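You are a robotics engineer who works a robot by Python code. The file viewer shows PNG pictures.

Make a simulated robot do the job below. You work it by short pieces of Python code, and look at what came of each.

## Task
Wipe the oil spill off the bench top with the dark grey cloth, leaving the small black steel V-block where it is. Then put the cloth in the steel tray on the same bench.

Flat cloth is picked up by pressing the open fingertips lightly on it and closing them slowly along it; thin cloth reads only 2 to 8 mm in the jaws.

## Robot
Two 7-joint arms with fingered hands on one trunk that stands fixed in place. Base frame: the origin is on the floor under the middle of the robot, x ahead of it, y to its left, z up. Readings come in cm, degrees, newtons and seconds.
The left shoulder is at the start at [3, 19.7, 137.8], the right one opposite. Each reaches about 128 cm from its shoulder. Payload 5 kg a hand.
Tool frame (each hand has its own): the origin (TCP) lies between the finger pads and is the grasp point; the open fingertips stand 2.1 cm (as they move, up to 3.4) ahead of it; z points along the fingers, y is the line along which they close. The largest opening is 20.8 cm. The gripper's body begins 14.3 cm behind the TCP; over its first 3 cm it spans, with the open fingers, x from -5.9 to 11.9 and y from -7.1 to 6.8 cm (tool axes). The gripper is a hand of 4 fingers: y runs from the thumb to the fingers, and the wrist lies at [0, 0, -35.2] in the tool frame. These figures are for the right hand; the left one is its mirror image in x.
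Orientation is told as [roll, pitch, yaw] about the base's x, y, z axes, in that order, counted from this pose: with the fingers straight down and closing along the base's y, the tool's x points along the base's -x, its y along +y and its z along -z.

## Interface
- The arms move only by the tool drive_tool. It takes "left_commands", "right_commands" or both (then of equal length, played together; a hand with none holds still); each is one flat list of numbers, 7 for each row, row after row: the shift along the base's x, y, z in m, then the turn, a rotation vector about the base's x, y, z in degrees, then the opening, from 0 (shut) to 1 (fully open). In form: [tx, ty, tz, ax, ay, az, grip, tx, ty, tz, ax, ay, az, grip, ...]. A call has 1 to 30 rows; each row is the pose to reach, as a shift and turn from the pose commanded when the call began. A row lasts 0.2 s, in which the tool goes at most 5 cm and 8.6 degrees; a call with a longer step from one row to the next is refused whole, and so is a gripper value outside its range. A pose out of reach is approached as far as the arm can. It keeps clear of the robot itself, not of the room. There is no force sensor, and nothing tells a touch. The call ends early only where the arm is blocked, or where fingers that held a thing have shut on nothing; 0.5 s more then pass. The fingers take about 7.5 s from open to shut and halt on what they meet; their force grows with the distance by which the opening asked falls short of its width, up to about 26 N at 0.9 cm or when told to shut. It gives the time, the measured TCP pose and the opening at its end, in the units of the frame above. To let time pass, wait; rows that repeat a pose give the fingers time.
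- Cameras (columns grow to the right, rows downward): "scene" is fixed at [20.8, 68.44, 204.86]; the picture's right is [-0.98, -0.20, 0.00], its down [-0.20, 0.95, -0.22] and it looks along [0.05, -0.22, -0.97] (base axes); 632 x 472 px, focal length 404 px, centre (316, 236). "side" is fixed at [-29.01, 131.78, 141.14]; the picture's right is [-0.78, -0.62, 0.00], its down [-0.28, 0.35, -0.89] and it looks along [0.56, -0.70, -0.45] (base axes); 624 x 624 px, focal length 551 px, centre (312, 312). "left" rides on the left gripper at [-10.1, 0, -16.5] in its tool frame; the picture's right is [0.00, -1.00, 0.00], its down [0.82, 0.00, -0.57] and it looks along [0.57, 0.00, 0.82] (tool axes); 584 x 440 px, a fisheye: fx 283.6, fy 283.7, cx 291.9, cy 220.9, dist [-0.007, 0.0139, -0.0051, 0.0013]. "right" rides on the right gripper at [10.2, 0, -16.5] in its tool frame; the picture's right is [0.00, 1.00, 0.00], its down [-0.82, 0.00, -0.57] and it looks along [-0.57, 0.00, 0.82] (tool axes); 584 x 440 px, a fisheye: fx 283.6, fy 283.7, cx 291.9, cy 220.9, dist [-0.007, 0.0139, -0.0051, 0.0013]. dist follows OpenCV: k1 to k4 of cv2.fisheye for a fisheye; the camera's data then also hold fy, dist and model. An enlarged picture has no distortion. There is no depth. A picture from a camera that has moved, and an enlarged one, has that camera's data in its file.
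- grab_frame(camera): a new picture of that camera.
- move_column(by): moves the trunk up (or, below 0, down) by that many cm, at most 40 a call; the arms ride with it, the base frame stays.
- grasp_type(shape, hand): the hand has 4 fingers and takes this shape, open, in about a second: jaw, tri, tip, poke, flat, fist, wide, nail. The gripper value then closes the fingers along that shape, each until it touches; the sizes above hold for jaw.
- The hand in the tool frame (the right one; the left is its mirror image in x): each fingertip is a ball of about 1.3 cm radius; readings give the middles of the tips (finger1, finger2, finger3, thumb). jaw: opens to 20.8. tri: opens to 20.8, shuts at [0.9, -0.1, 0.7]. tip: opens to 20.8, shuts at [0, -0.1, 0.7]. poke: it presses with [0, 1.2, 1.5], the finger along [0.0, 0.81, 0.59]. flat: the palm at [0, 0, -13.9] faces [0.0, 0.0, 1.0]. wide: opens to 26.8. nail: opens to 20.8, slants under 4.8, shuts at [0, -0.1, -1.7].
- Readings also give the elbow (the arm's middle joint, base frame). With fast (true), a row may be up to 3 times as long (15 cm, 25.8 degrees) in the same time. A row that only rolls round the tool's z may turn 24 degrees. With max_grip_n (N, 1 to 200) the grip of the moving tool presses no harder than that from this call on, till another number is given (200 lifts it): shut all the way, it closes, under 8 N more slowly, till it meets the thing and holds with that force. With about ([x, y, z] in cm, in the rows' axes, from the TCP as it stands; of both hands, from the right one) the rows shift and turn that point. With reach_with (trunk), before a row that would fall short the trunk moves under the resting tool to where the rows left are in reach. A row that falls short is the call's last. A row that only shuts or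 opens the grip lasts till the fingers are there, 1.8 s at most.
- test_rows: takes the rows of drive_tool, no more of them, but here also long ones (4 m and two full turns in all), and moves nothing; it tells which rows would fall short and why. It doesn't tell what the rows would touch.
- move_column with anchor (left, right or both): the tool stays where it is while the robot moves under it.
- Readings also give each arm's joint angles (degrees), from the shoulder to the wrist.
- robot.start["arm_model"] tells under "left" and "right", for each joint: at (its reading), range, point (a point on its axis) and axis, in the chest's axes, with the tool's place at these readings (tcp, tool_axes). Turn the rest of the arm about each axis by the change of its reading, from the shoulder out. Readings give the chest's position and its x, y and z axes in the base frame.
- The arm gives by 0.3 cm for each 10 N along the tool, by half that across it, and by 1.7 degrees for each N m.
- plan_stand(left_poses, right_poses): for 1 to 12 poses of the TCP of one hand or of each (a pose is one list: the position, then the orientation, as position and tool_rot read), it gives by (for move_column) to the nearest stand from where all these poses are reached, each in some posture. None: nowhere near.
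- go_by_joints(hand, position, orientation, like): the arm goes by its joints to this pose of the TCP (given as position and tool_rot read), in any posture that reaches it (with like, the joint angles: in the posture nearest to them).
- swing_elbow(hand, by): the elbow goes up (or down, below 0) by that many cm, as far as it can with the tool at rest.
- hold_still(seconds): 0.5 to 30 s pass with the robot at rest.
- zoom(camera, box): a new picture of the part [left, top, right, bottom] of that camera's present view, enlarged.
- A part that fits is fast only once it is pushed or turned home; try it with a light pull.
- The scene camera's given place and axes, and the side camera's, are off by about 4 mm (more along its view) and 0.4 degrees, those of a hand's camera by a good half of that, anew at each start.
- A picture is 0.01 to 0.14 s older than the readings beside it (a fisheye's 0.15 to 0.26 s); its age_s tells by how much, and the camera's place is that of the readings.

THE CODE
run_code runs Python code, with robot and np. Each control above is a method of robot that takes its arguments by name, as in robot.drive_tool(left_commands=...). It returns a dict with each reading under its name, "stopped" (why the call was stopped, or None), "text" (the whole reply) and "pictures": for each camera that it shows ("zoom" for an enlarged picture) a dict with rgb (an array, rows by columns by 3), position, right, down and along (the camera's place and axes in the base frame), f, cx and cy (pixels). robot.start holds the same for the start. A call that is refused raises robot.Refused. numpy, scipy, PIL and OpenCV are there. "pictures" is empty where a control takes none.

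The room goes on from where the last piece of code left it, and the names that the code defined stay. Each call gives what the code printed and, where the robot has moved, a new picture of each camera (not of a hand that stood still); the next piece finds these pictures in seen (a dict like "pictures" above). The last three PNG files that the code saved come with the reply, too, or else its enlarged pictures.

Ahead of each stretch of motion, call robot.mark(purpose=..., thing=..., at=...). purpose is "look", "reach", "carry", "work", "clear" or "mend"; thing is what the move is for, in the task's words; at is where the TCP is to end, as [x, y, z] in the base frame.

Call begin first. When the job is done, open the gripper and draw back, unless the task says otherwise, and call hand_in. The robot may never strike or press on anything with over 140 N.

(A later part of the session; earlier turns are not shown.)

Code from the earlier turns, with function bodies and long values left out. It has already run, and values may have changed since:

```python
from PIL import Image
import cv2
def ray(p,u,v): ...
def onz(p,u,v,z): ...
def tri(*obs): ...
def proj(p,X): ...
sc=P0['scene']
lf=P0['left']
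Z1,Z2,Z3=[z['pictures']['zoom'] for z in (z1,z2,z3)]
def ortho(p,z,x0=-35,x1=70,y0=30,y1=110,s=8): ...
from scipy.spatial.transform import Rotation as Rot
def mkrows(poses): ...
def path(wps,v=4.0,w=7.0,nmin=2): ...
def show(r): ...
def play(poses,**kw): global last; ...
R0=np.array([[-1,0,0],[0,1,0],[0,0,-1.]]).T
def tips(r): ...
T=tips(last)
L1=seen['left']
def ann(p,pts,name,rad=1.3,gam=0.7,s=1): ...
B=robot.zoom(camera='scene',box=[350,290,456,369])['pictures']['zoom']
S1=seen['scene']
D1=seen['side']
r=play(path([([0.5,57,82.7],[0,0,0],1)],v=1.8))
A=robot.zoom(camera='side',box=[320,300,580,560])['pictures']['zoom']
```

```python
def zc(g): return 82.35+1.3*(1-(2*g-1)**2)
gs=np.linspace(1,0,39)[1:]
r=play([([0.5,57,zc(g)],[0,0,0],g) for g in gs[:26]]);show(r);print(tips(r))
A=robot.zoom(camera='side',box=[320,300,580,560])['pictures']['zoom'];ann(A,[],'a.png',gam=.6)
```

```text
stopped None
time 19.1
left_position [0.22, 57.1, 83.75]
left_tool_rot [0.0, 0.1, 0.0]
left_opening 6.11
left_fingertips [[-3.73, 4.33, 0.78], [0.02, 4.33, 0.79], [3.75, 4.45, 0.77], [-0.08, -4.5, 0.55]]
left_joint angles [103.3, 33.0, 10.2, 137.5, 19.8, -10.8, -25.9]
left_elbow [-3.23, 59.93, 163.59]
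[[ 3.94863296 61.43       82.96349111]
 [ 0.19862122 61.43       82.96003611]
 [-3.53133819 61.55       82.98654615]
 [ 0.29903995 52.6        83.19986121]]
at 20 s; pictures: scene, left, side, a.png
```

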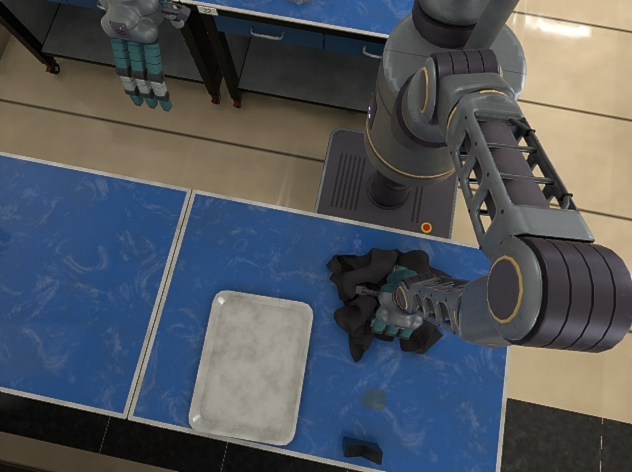

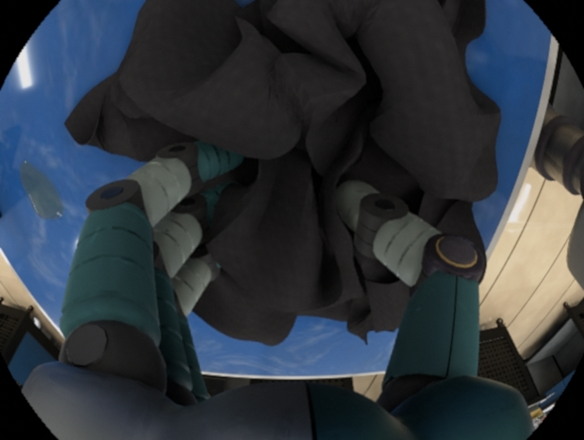

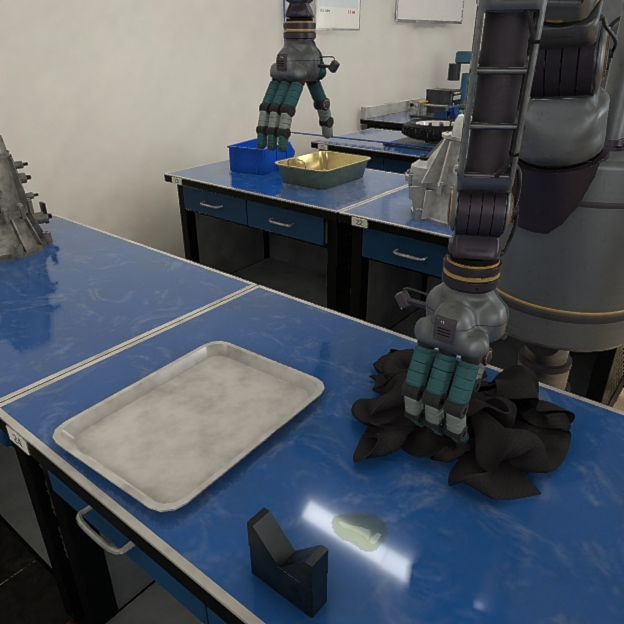

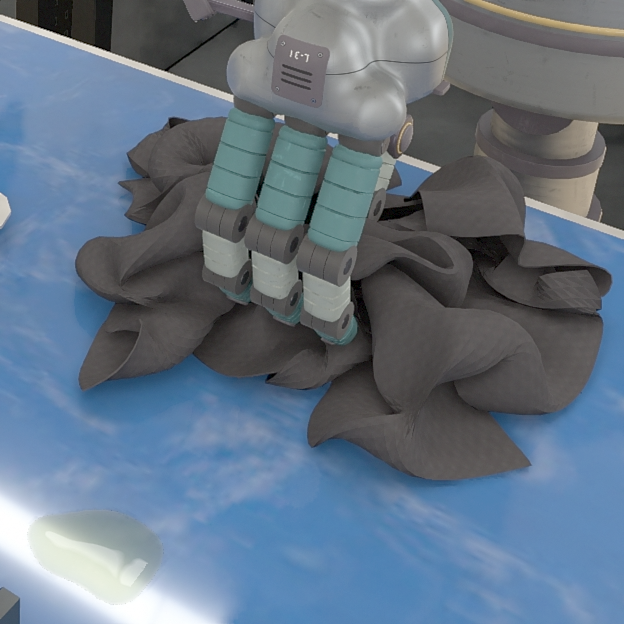

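```python
ps=[([0.5,57,z],[0,0,0],g) for z,g in [(83.0,.28),(82.6,.24),(82.5,.18),(82.5,.12),(82.5,.06),(82.5,0)]]
r=play(ps);show(r);print(tips(r))
A=robot.zoom(camera='side',box=[320,300,580,560])['pictures']['zoom'];ann(A,[],'a.png',gam=.6)
B=robot.zoom(camera='scene',box=[240,220,560,472])['pictures']['zoom'];Image.fromarray(ortho(B,82,x0=-30,x1=40,s=10)).save('b.png')
```

```text
stopped None
time 21.4
left_position [0.42, 56.9, 82.89]
left_tool_rot [0.1, 0.1, 0.0]
left_opening 3.24
left_fingertips [[-3.69, 2.2, 0.61], [-0.06, 2.68, 0.69], [3.7, 2.52, 0.68], [-0.06, -2.2, 0.03]]
left_joint angles [103.3, 34.3, 10.4, 137.1, 19.6, -11.7, -25.7]
left_elbow [-3.13, 60.21, 162.51]
[[ 4.10893643 59.1010613  82.27740131]
 [ 0.4788038  59.58120019 82.20457486]
 [-3.28117351 59.42118299 82.22085801]
 [ 0.47994085 54.70005571 82.85605566]]
at 22 s; pictures: scene, left, side, a.png, b.png
```

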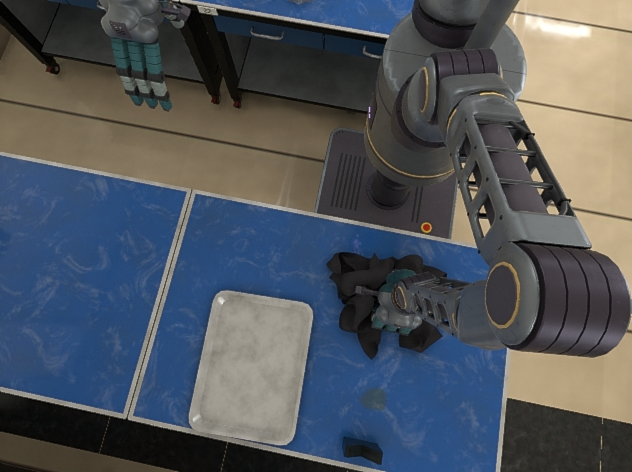

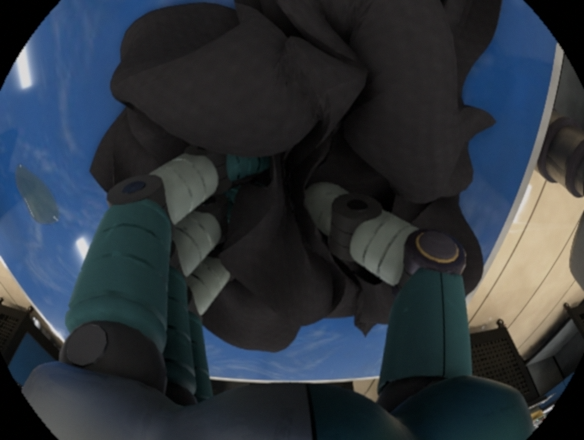

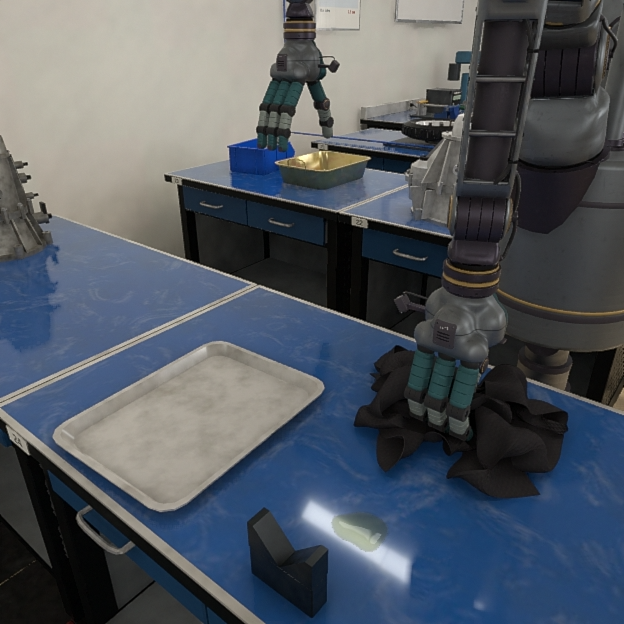

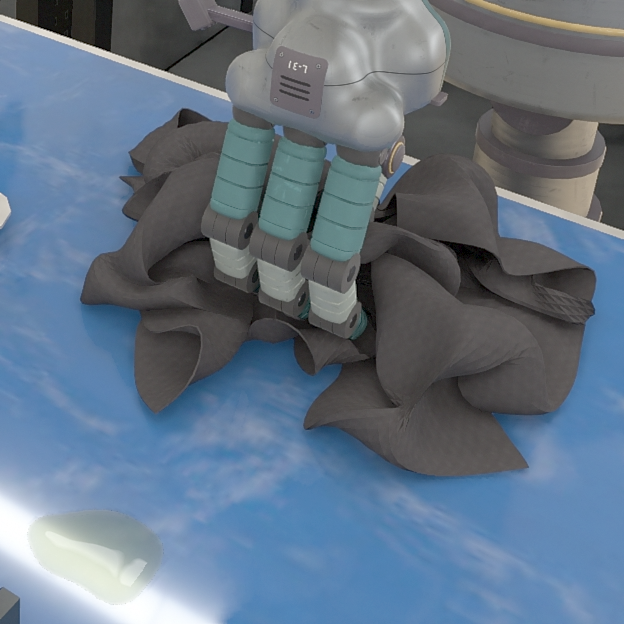

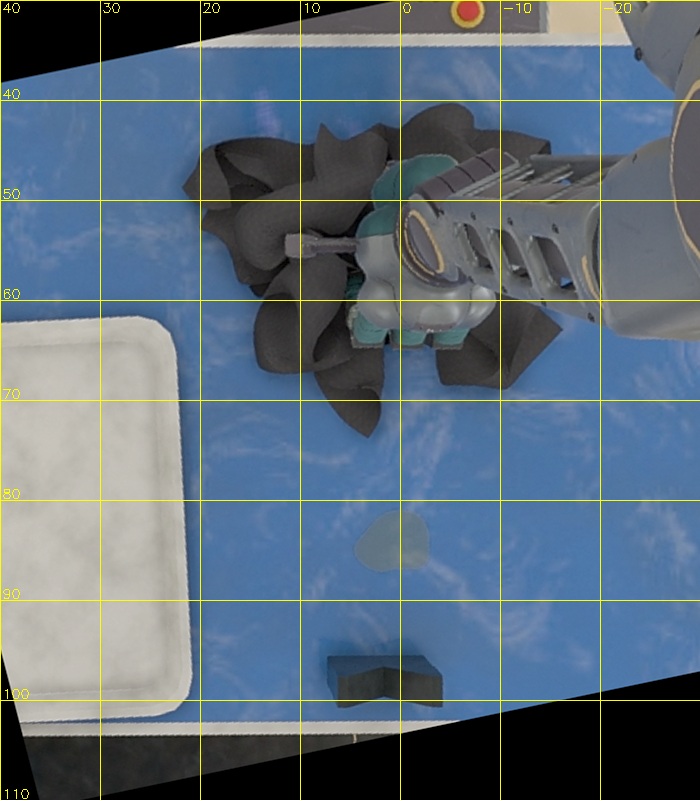

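```python
robot.mark(purpose='work',thing='oil spill',at=[0.3,75,82.5])
r=play(path([([0.3,75,82.5],[0,0,0],0)],v=1.8));show(r);print(tips(r))
def look(sb=[230,320,534,624]):
    global A,B
    A=robot.zoom(camera='side',box=sb)['pictures']['zoom'];ann(A,[],'a.png',gam=.6)
    B=robot.zoom(camera='scene',box=[240,220,560,472])['pictures']['zoom'];Image.fromarray(ortho(B,81,x0=-30,x1=40,s=10)).save('b.png')
look()
```

```text
stopped None
time 24.7
left_position [0.15, 74.82, 82.84]
left_tool_rot [-0.4, 0.0, 0.0]
left_opening 2.48
left_fingertips [[-3.74, 1.76, 0.59], [0.05, 2.37, 0.78], [3.66, 2.29, 0.71], [0.05, -2.21, 0.36]]
left_joint angles [87.5, 36.4, -6.9, 112.3, 23.5, 12.7, -24.6]
left_elbow [3.84, 61.74, 160.66]
[[ 3.89       76.57583817 82.23772736]
 [ 0.1        77.18449686 82.04347342]
 [-3.51       77.1049875  82.11403022]
 [ 0.1        72.6075406  82.49543736]]
at 25 s; pictures: scene, left, side, a.png, b.png
```

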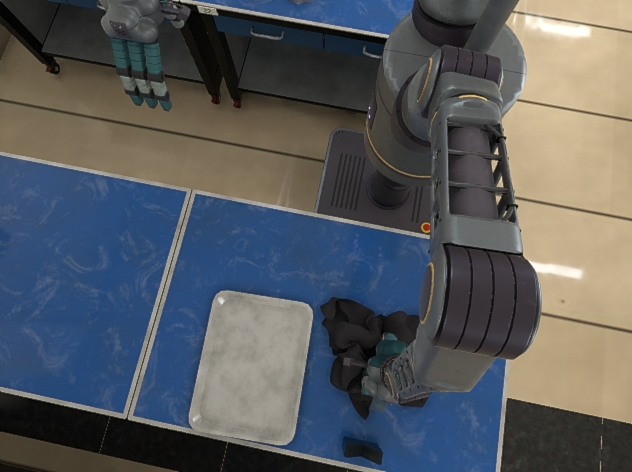

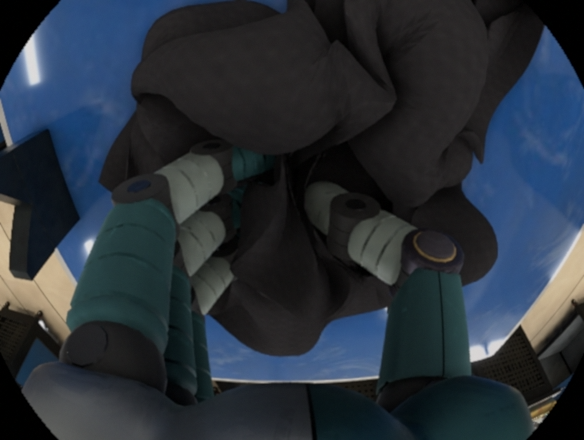

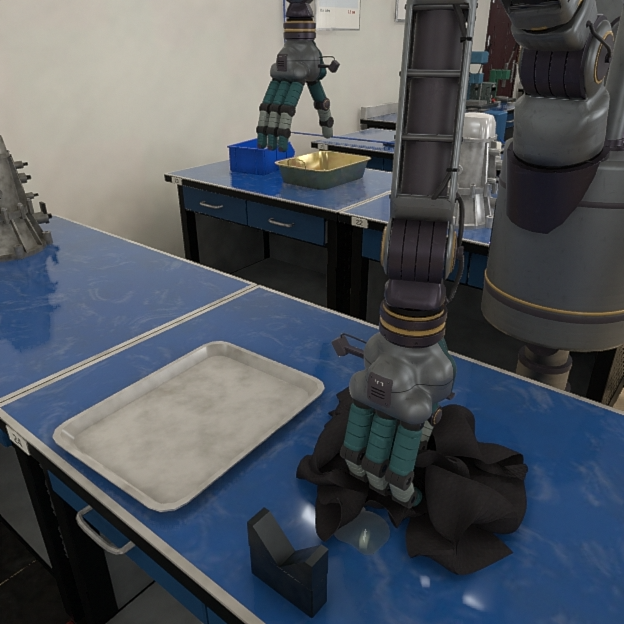

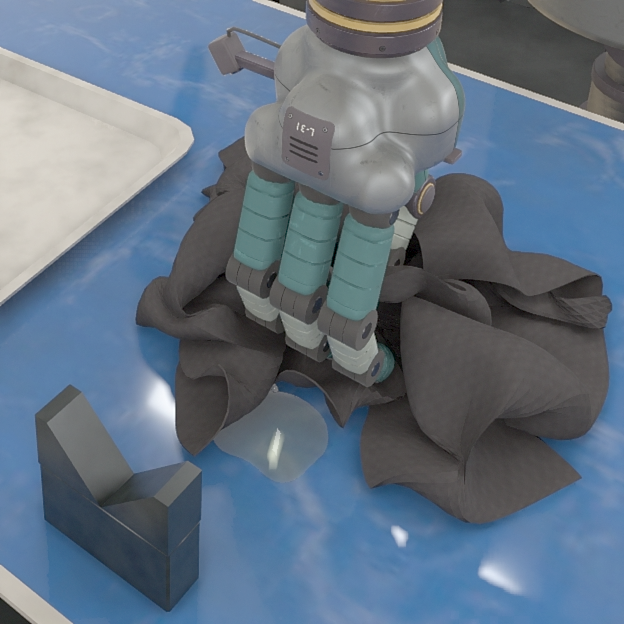

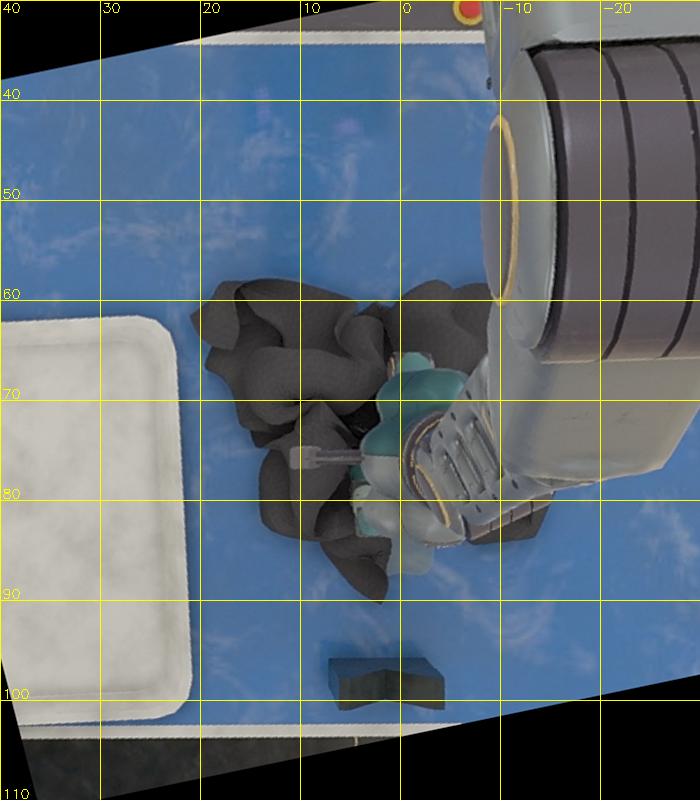

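```python
print([onz(A,u,v,80).round(1) for u,v in [(372,487),(474,521),(581,477),(341,427),(195,455),(280,385)]])
C=robot.zoom(camera='side',box=[305,470,415,580])['pictures']['zoom'];ann(C,[],'a.png',gam=.6)
o1=ortho(Z2,79.5,x0=-12,x1=12,y0=74,y1=98,s=24);o2=ortho(C,79.5,x0=-12,x1=12,y0=74,y1=98,s=24)
Image.fromarray(np.hstack([o1,o2])).save('b.png')
L=seen['left']
for uv in [(112,195),(130,186),(207,146),(192,152)]:
    o,d=ray(L,*uv);print(o+d*(5.2-o[0])/d[0])
```

```text
[array([-8. , 84.7, 80. ]), array([-14.1,  82.9,  80. ]), array([-18.1,  75.6,  80. ]), array([-3.9, 81.7, 80. ]), array([ 2.4, 89.7, 80. ]), array([ 1.3, 81.2, 80. ])]
[ 5.2       82.5348908 90.377426 ]
[ 5.2        81.97696684 89.63678185]
[ 5.2        79.51759845 85.20218696]
[ 5.2        80.12964706 86.01550984]
at 25 s; pictures: a.png, b.png
```

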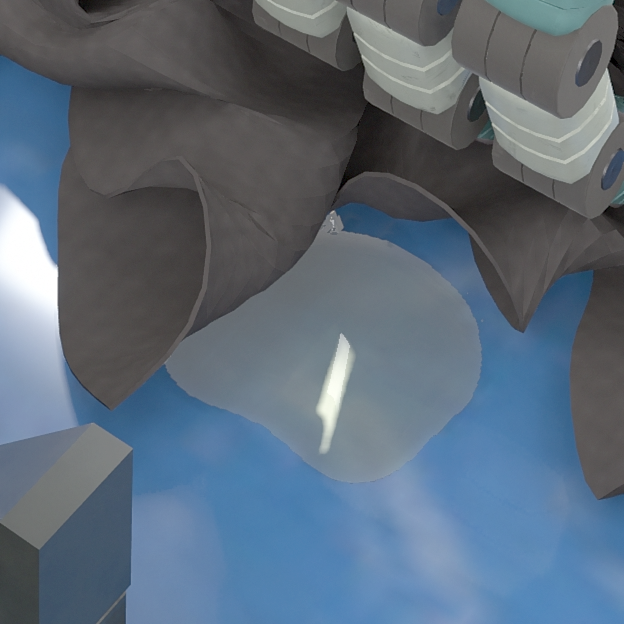

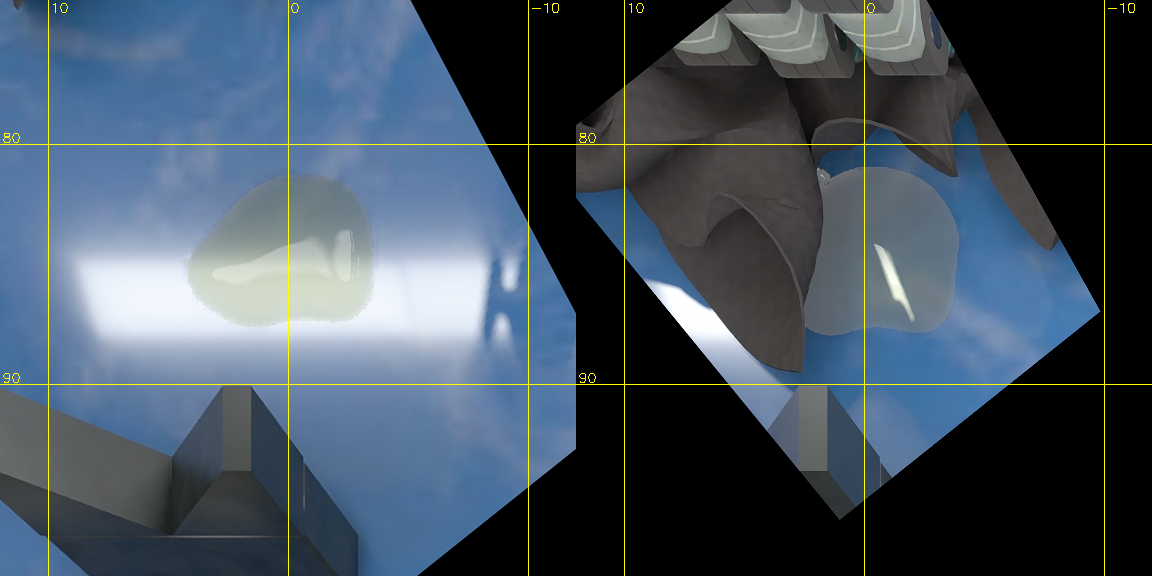

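```python
robot.mark(purpose='work',thing='oil spill',at=[0.5,84.5,82.3])
r=play(path([([0.3,79,82.35],[2,0,-19],0),([0.5,84.5,82.3],[4,0,-26],0)],v=1.0,w=3));show(r);print(tips(r))
look()
```

```text
stopped None
time 28.3
left_position [0.24, 84.2, 82.87]
left_tool_rot [3.6, -0.4, -25.8]
left_opening 2.44
left_fingertips [[-3.74, 1.76, 0.59], [0.05, 2.37, 0.78], [3.66, 2.29, 0.71], [-0.01, -2.07, 0.32]]
left_joint angles [93.3, 39.5, -0.4, 100.5, 12.6, 17.3, -41.0]
left_elbow [1.02, 63.04, 158.3]
[[ 4.39073553 84.18560983 82.41779711]
 [ 1.24972114 86.39348743 82.24001896]
 [-2.03742072 87.88898984 82.27965366]
 [-0.63857825 82.3523902  82.42073583]]
at 28 s; pictures: scene, left, side, a.png, b.png
```

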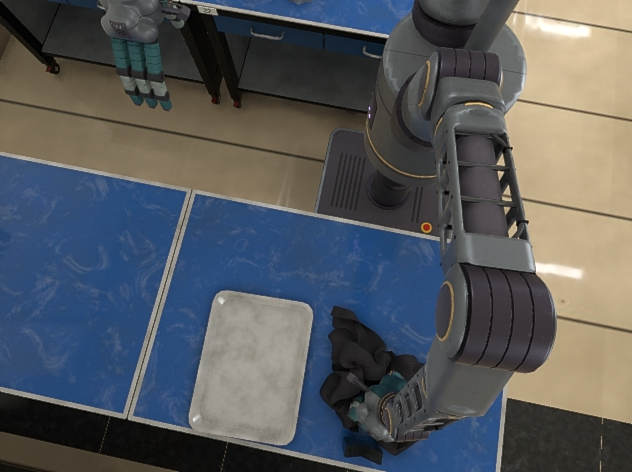

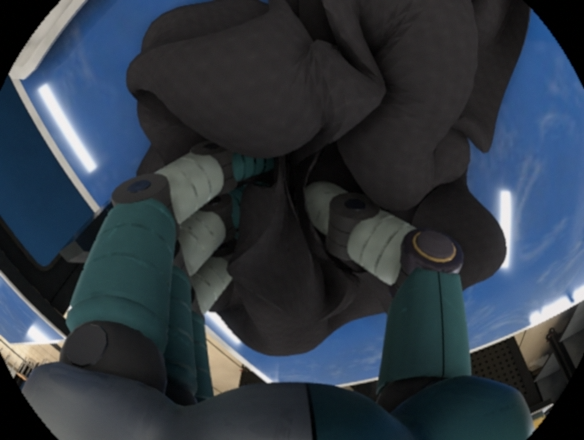

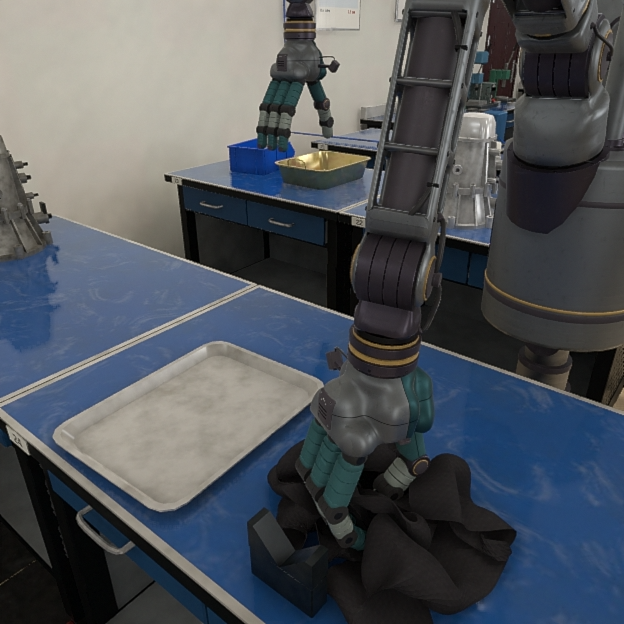

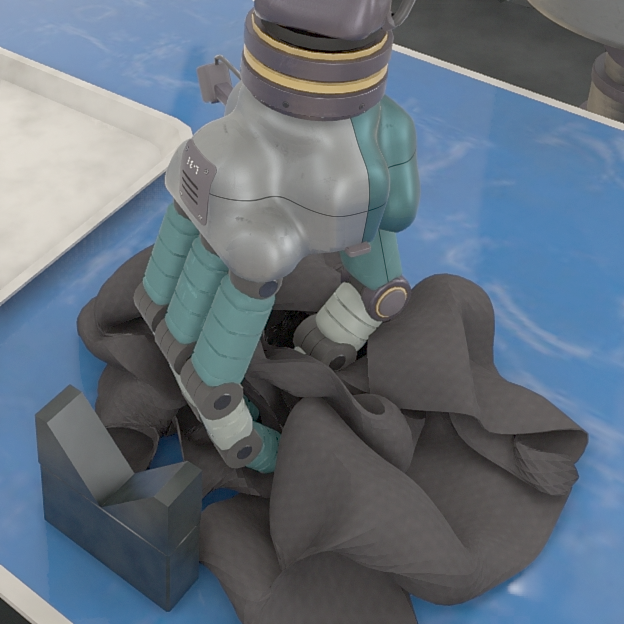

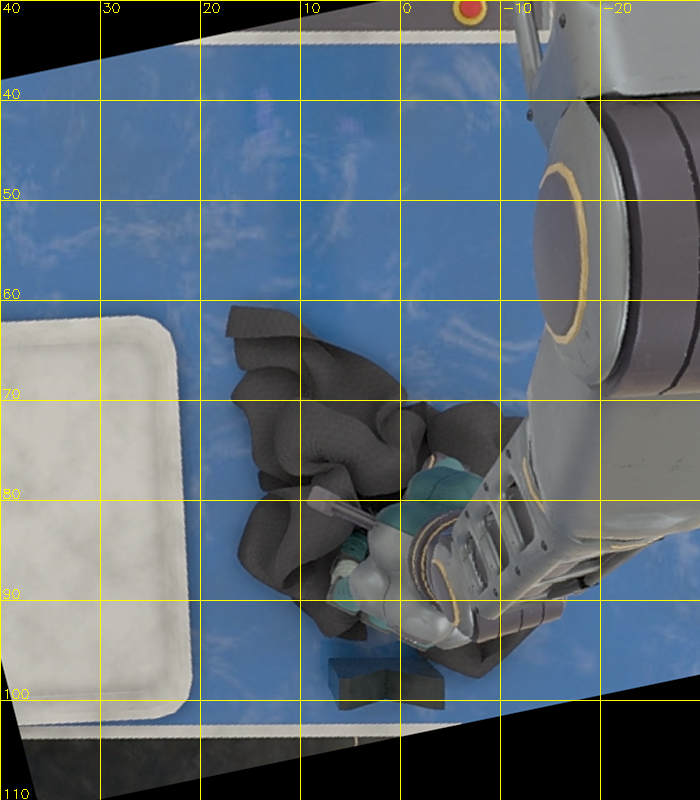

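```python
robot.mark(purpose='work',thing='oil spill',at=[0,68,82.4])
r=play(path([([-4.5,85.7,82.3],[4,0,-17],0),([4.5,85.0,82.3],[4,0,-13],0),([-4,83,82.3],[4,0,-13],0),([3.5,80.5,82.3],[4,0,-13],0),([1,76,82.3],[4,0,-13],0),([0,68,82.4],[4,0,-10],0)],v=1.3,w=3));show(r);print(tips(r))
look()
C=robot.zoom(camera='side',box=[285,455,435,605])['pictures']['zoom'];ann(C,[],'c.png',gam=.8)
```

```text
stopped None
time 38.8
left_position [-0.14, 68.04, 82.82]
left_tool_rot [4.4, -0.3, -10.2]
left_opening 2.37
left_fingertips [[-3.74, 1.76, 0.59], [0.01, 2.3, 0.77], [3.68, 2.4, 0.75], [-0.02, -2.06, 0.17]]
left_joint angles [101.9, 34.5, 8.4, 125.8, 16.4, -4.5, -32.9]
left_elbow [-2.53, 60.81, 162.5]
[[ 3.86194292 69.14891985 82.38635308]
 [ 0.2697607  70.35634098 82.22867889]
 [-3.3249454  71.10287803 82.23707548]
 [-0.48003832 66.02752319 82.49256904]]
at 39 s; pictures: scene, left, side, a.png, b.png, c.png
```

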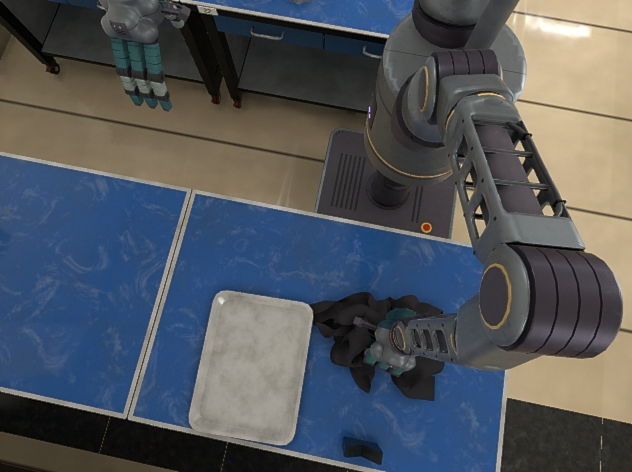

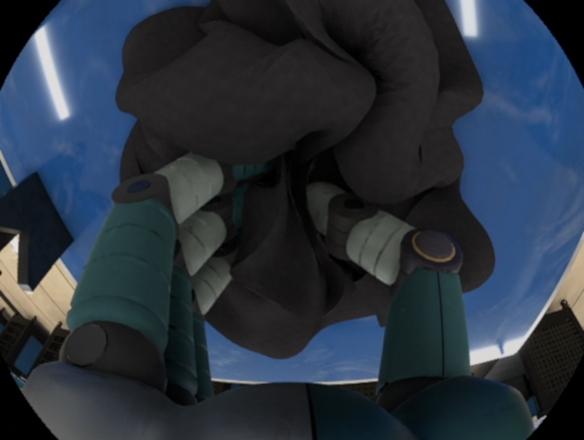

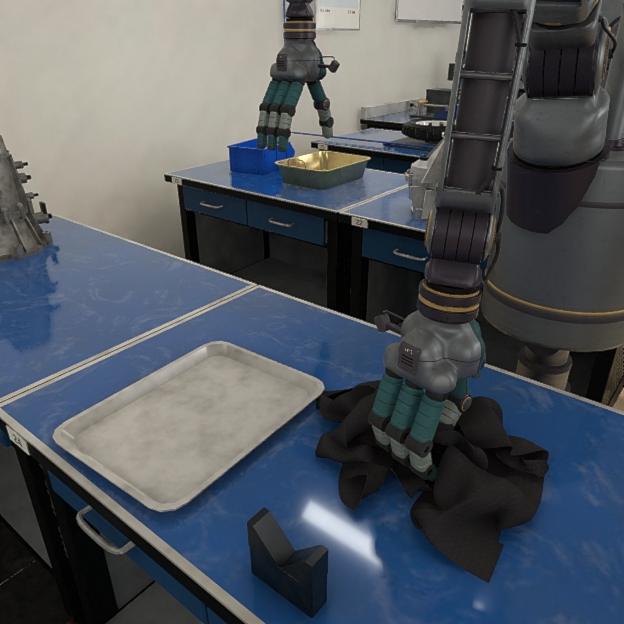

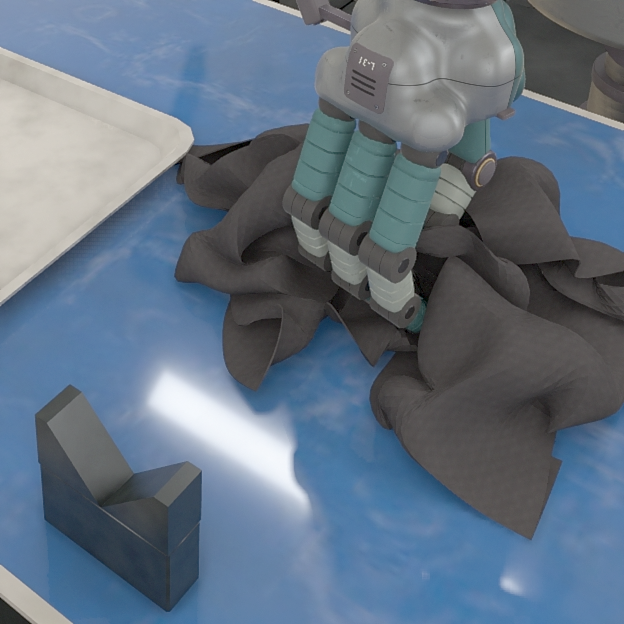

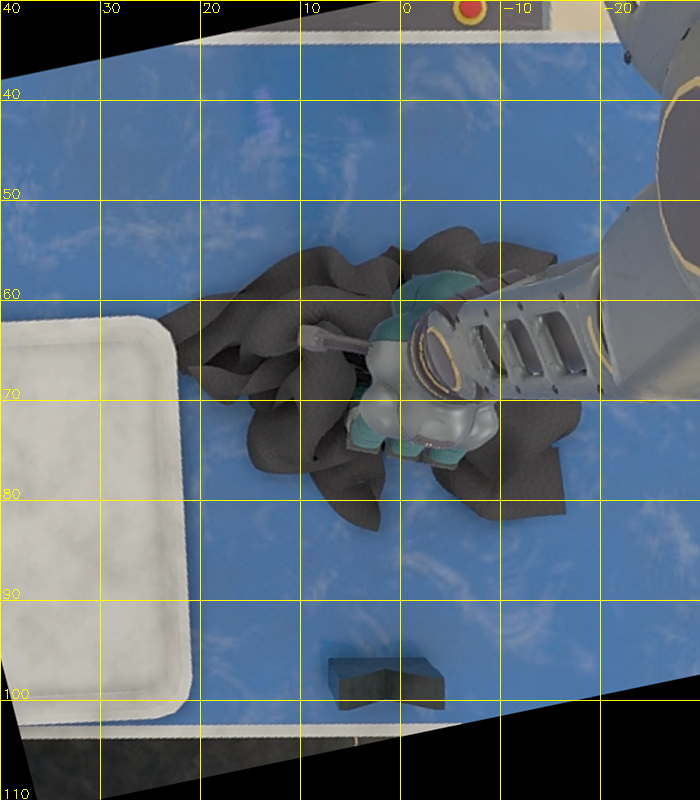

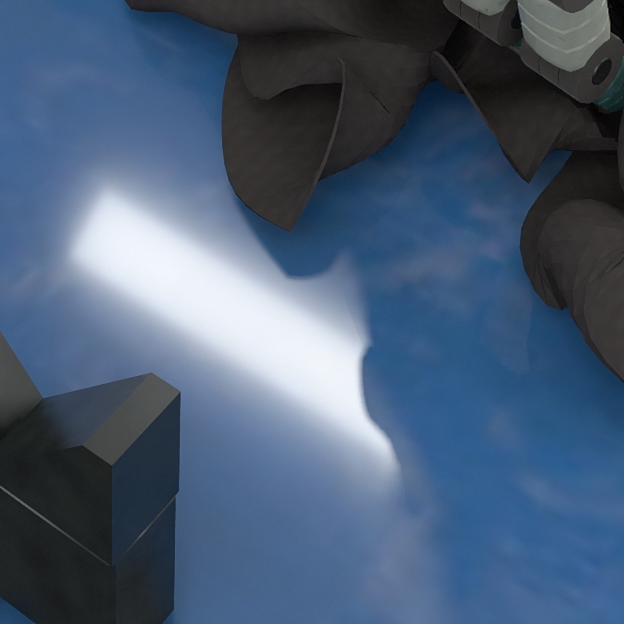

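```python
C=robot.zoom(camera='scene',box=[300,340,440,472])['pictures']['zoom']
def st(im): return np.clip((im.astype(float)-[20,55,90])*3,0,255).astype('uint8')
Image.fromarray(np.vstack([np.hstack([Z1['rgb'],C['rgb']]),np.hstack([st(Z1['rgb']),st(C['rgb'])])])).save('a.png')
H=robot.zoom(camera='left',box=[20,100,160,260])['pictures']['zoom'];ann(H,[],'b.png',gam=.8)
```

```text
at 39 s; pictures: a.png, b.png
```

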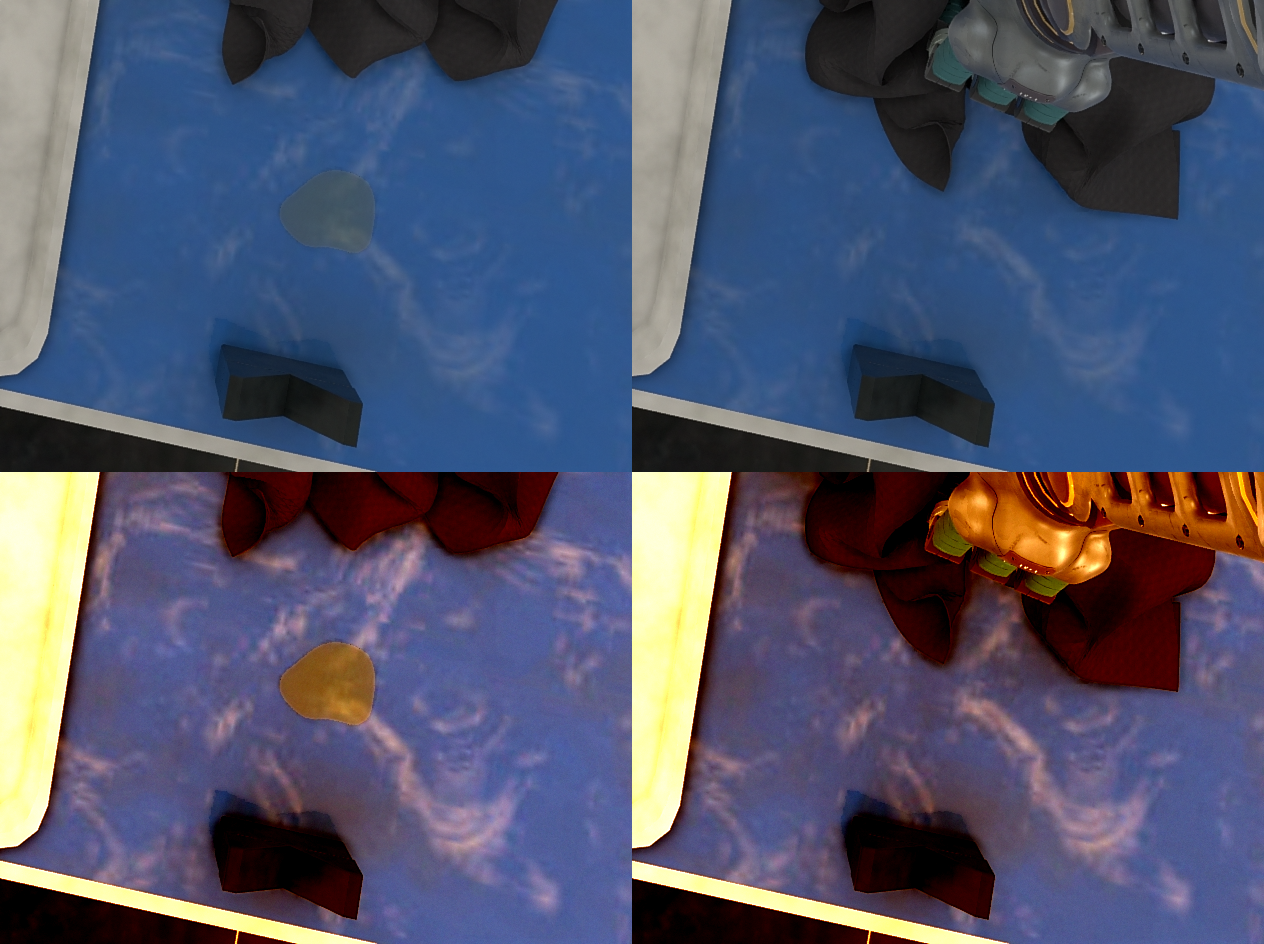

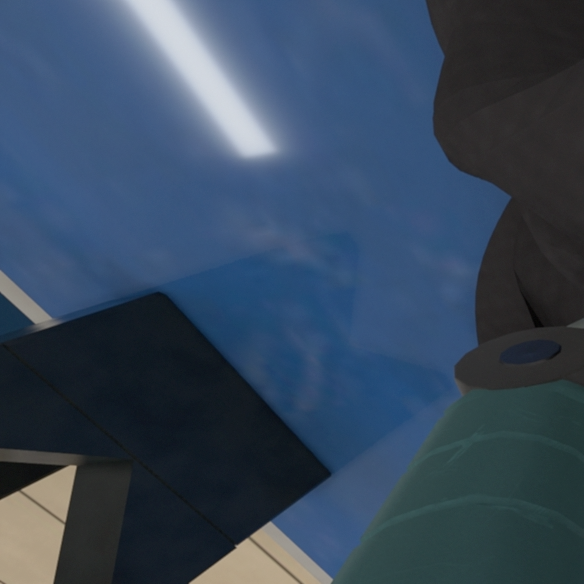

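```python
robot.mark(purpose='carry',thing='dark grey cloth',at=[37,82,88])
ps=path([([1,68.5,97],[2,0,-16],0),([8,71,120],[0,0,-50],0)],v=3.0,w=5)
print(robot.test_rows(left_commands=mkrows(ps))['text'])
r=play(ps);show(r)
A=robot.zoom(camera='side',box=[200,100,624,560])['pictures']['zoom'];ann(A,[],'a.png',gam=.6)
```

```text
every row is in reach
left fingertips at the last pose, as now bent (base frame): [[11.6, 69.3, 119.6], [9.6, 72.4, 119.4], [7.3, 75.3, 119.4], [6.3, 69.7, 120.0]]
stopped None
time 42.4
left_position [7.84, 70.97, 120.17]
left_tool_rot [-0.1, 0.2, -49.9]
left_opening 2.33
left_fingertips [[-3.74, 1.76, 0.59], [-0.03, 2.14, 0.68], [3.68, 2.4, 0.75], [-0.07, -2.08, 0.31]]
left_joint angles [78.6, -5.6, -4.8, 119.2, -3.9, 46.3, -41.3]
left_elbow [2.57, 35.75, 182.99]
at 43 s; pictures: scene, left, side, a.png
```

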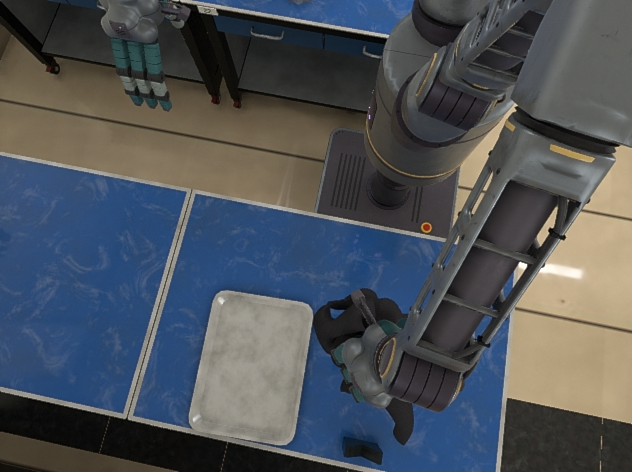

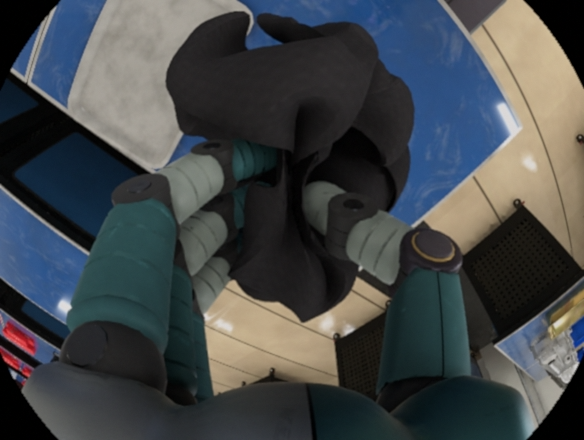

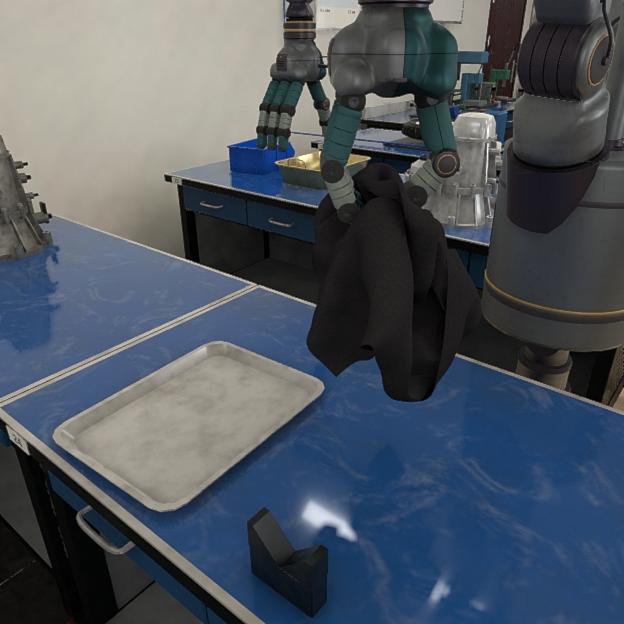

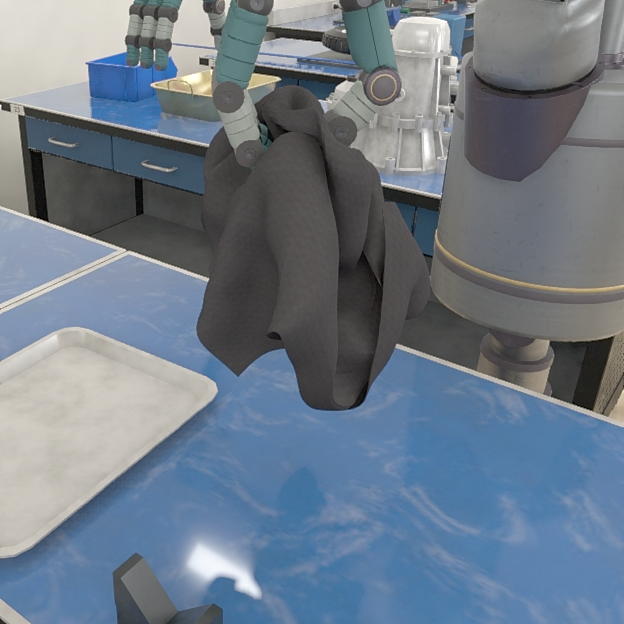

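```python
S=seen['scene'];D=seen['side'];L=seen['left']
print(tri((S,404,444),(D,412,402)),tri((S,343,390),(D,335,376)),tri((S,358,402),(D,335,376)))
print(tri((L,262,15),(S,327,303)),tri((L,240,13),(S,316,310)))
C=robot.zoom(camera='side',box=[290,380,560,624])['pictures']['zoom'];ann(C,[],'a.png',gam=.8,s=1.5)
C=robot.zoom(camera='scene',box=[280,275,480,465])['pictures']['zoom'];ann(C,[],'b.png',gam=.6,s=1.5)
```

```text
(array([ -5.48,  88.25, 105.71]), [1.94, 1.94]) (array([ 9.91, 80.61, 98.83]), [1.63, 1.63]) (array([  6.95,  82.89, 101.18]), [0.56, 0.56])
(array([ 19.34,  62.02, 103.53]), [0.23, 0.23]) (array([ 21.79,  63.72, 101.38]), [0.22, 0.22])
at 44 s; pictures: a.png, b.png
```

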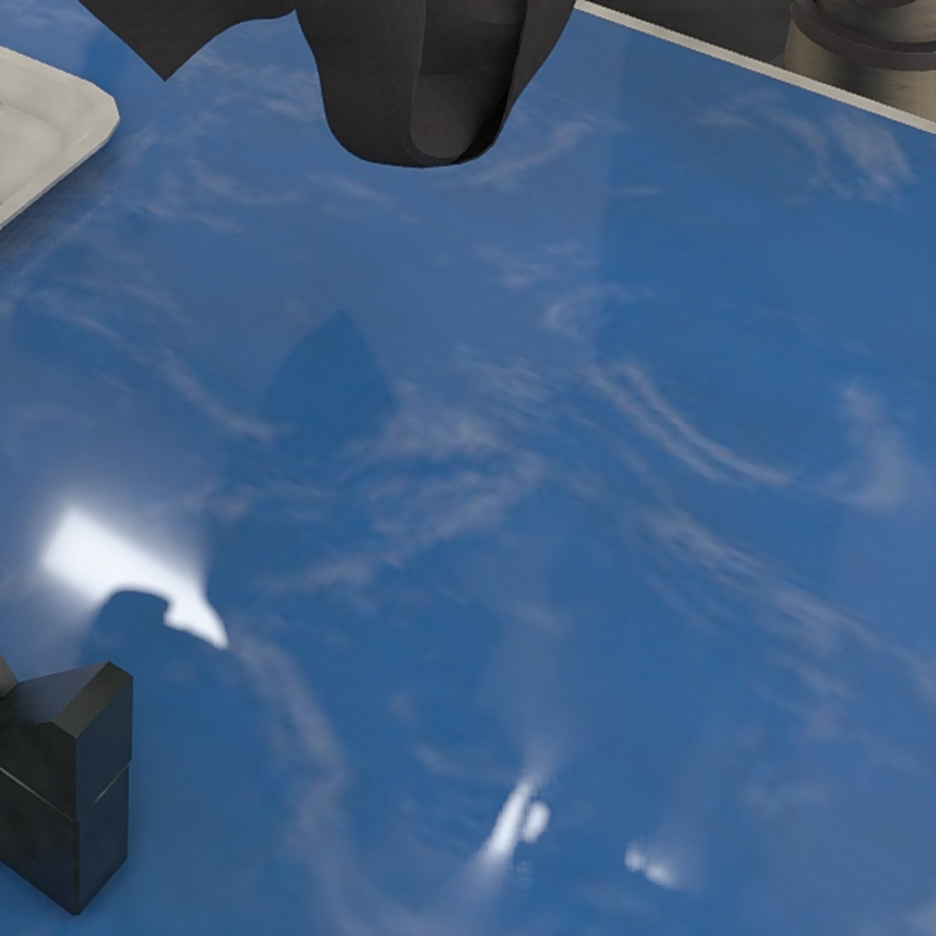

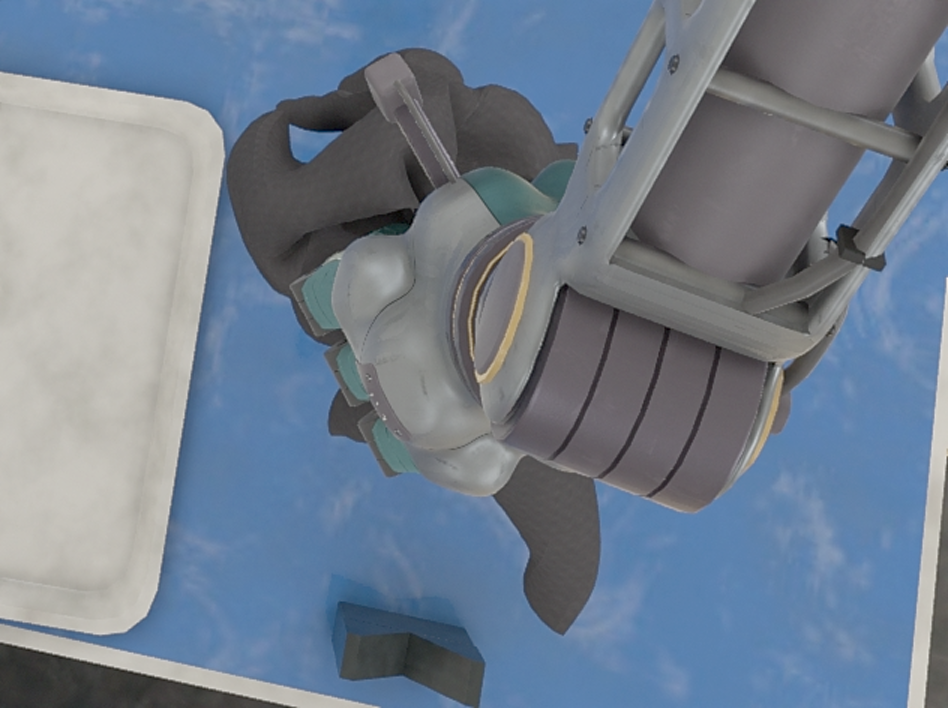

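```python
r=play(path([([26,78,120],[0,0,-74],0),([37.5,82,116],[0,0,-86],0)],v=2.6,w=5));show(r)
def look2(z=85):
    global A,B
    A=robot.zoom(camera='side',box=[20,160,400,540])['pictures']['zoom'];ann(A,[],'a.png',gam=.6,s=1.5)
    B=robot.zoom(camera='scene',box=[130,262,380,472])['pictures']['zoom'];Image.fromarray(ortho(B,z,x0=5,x1=70,y0=50,y1=112,s=12)).save('b.png')
look2(92)
```

```text
stopped None
time 48.2
left_position [37.25, 81.76, 116.14]
left_tool_rot [0.1, 0.2, -86.2]
left_opening 2.3
left_fingertips [[-3.74, 1.76, 0.59], [0.02, 2.17, 0.78], [3.68, 2.4, 0.75], [-0.07, -2.08, 0.31]]
left_joint angles [62.9, 18.8, 7.0, 89.3, -16.1, 55.6, -45.5]
left_elbow [12.4, 50.64, 173.13]
at 50 s; pictures: scene, left, side, a.png, b.png
```

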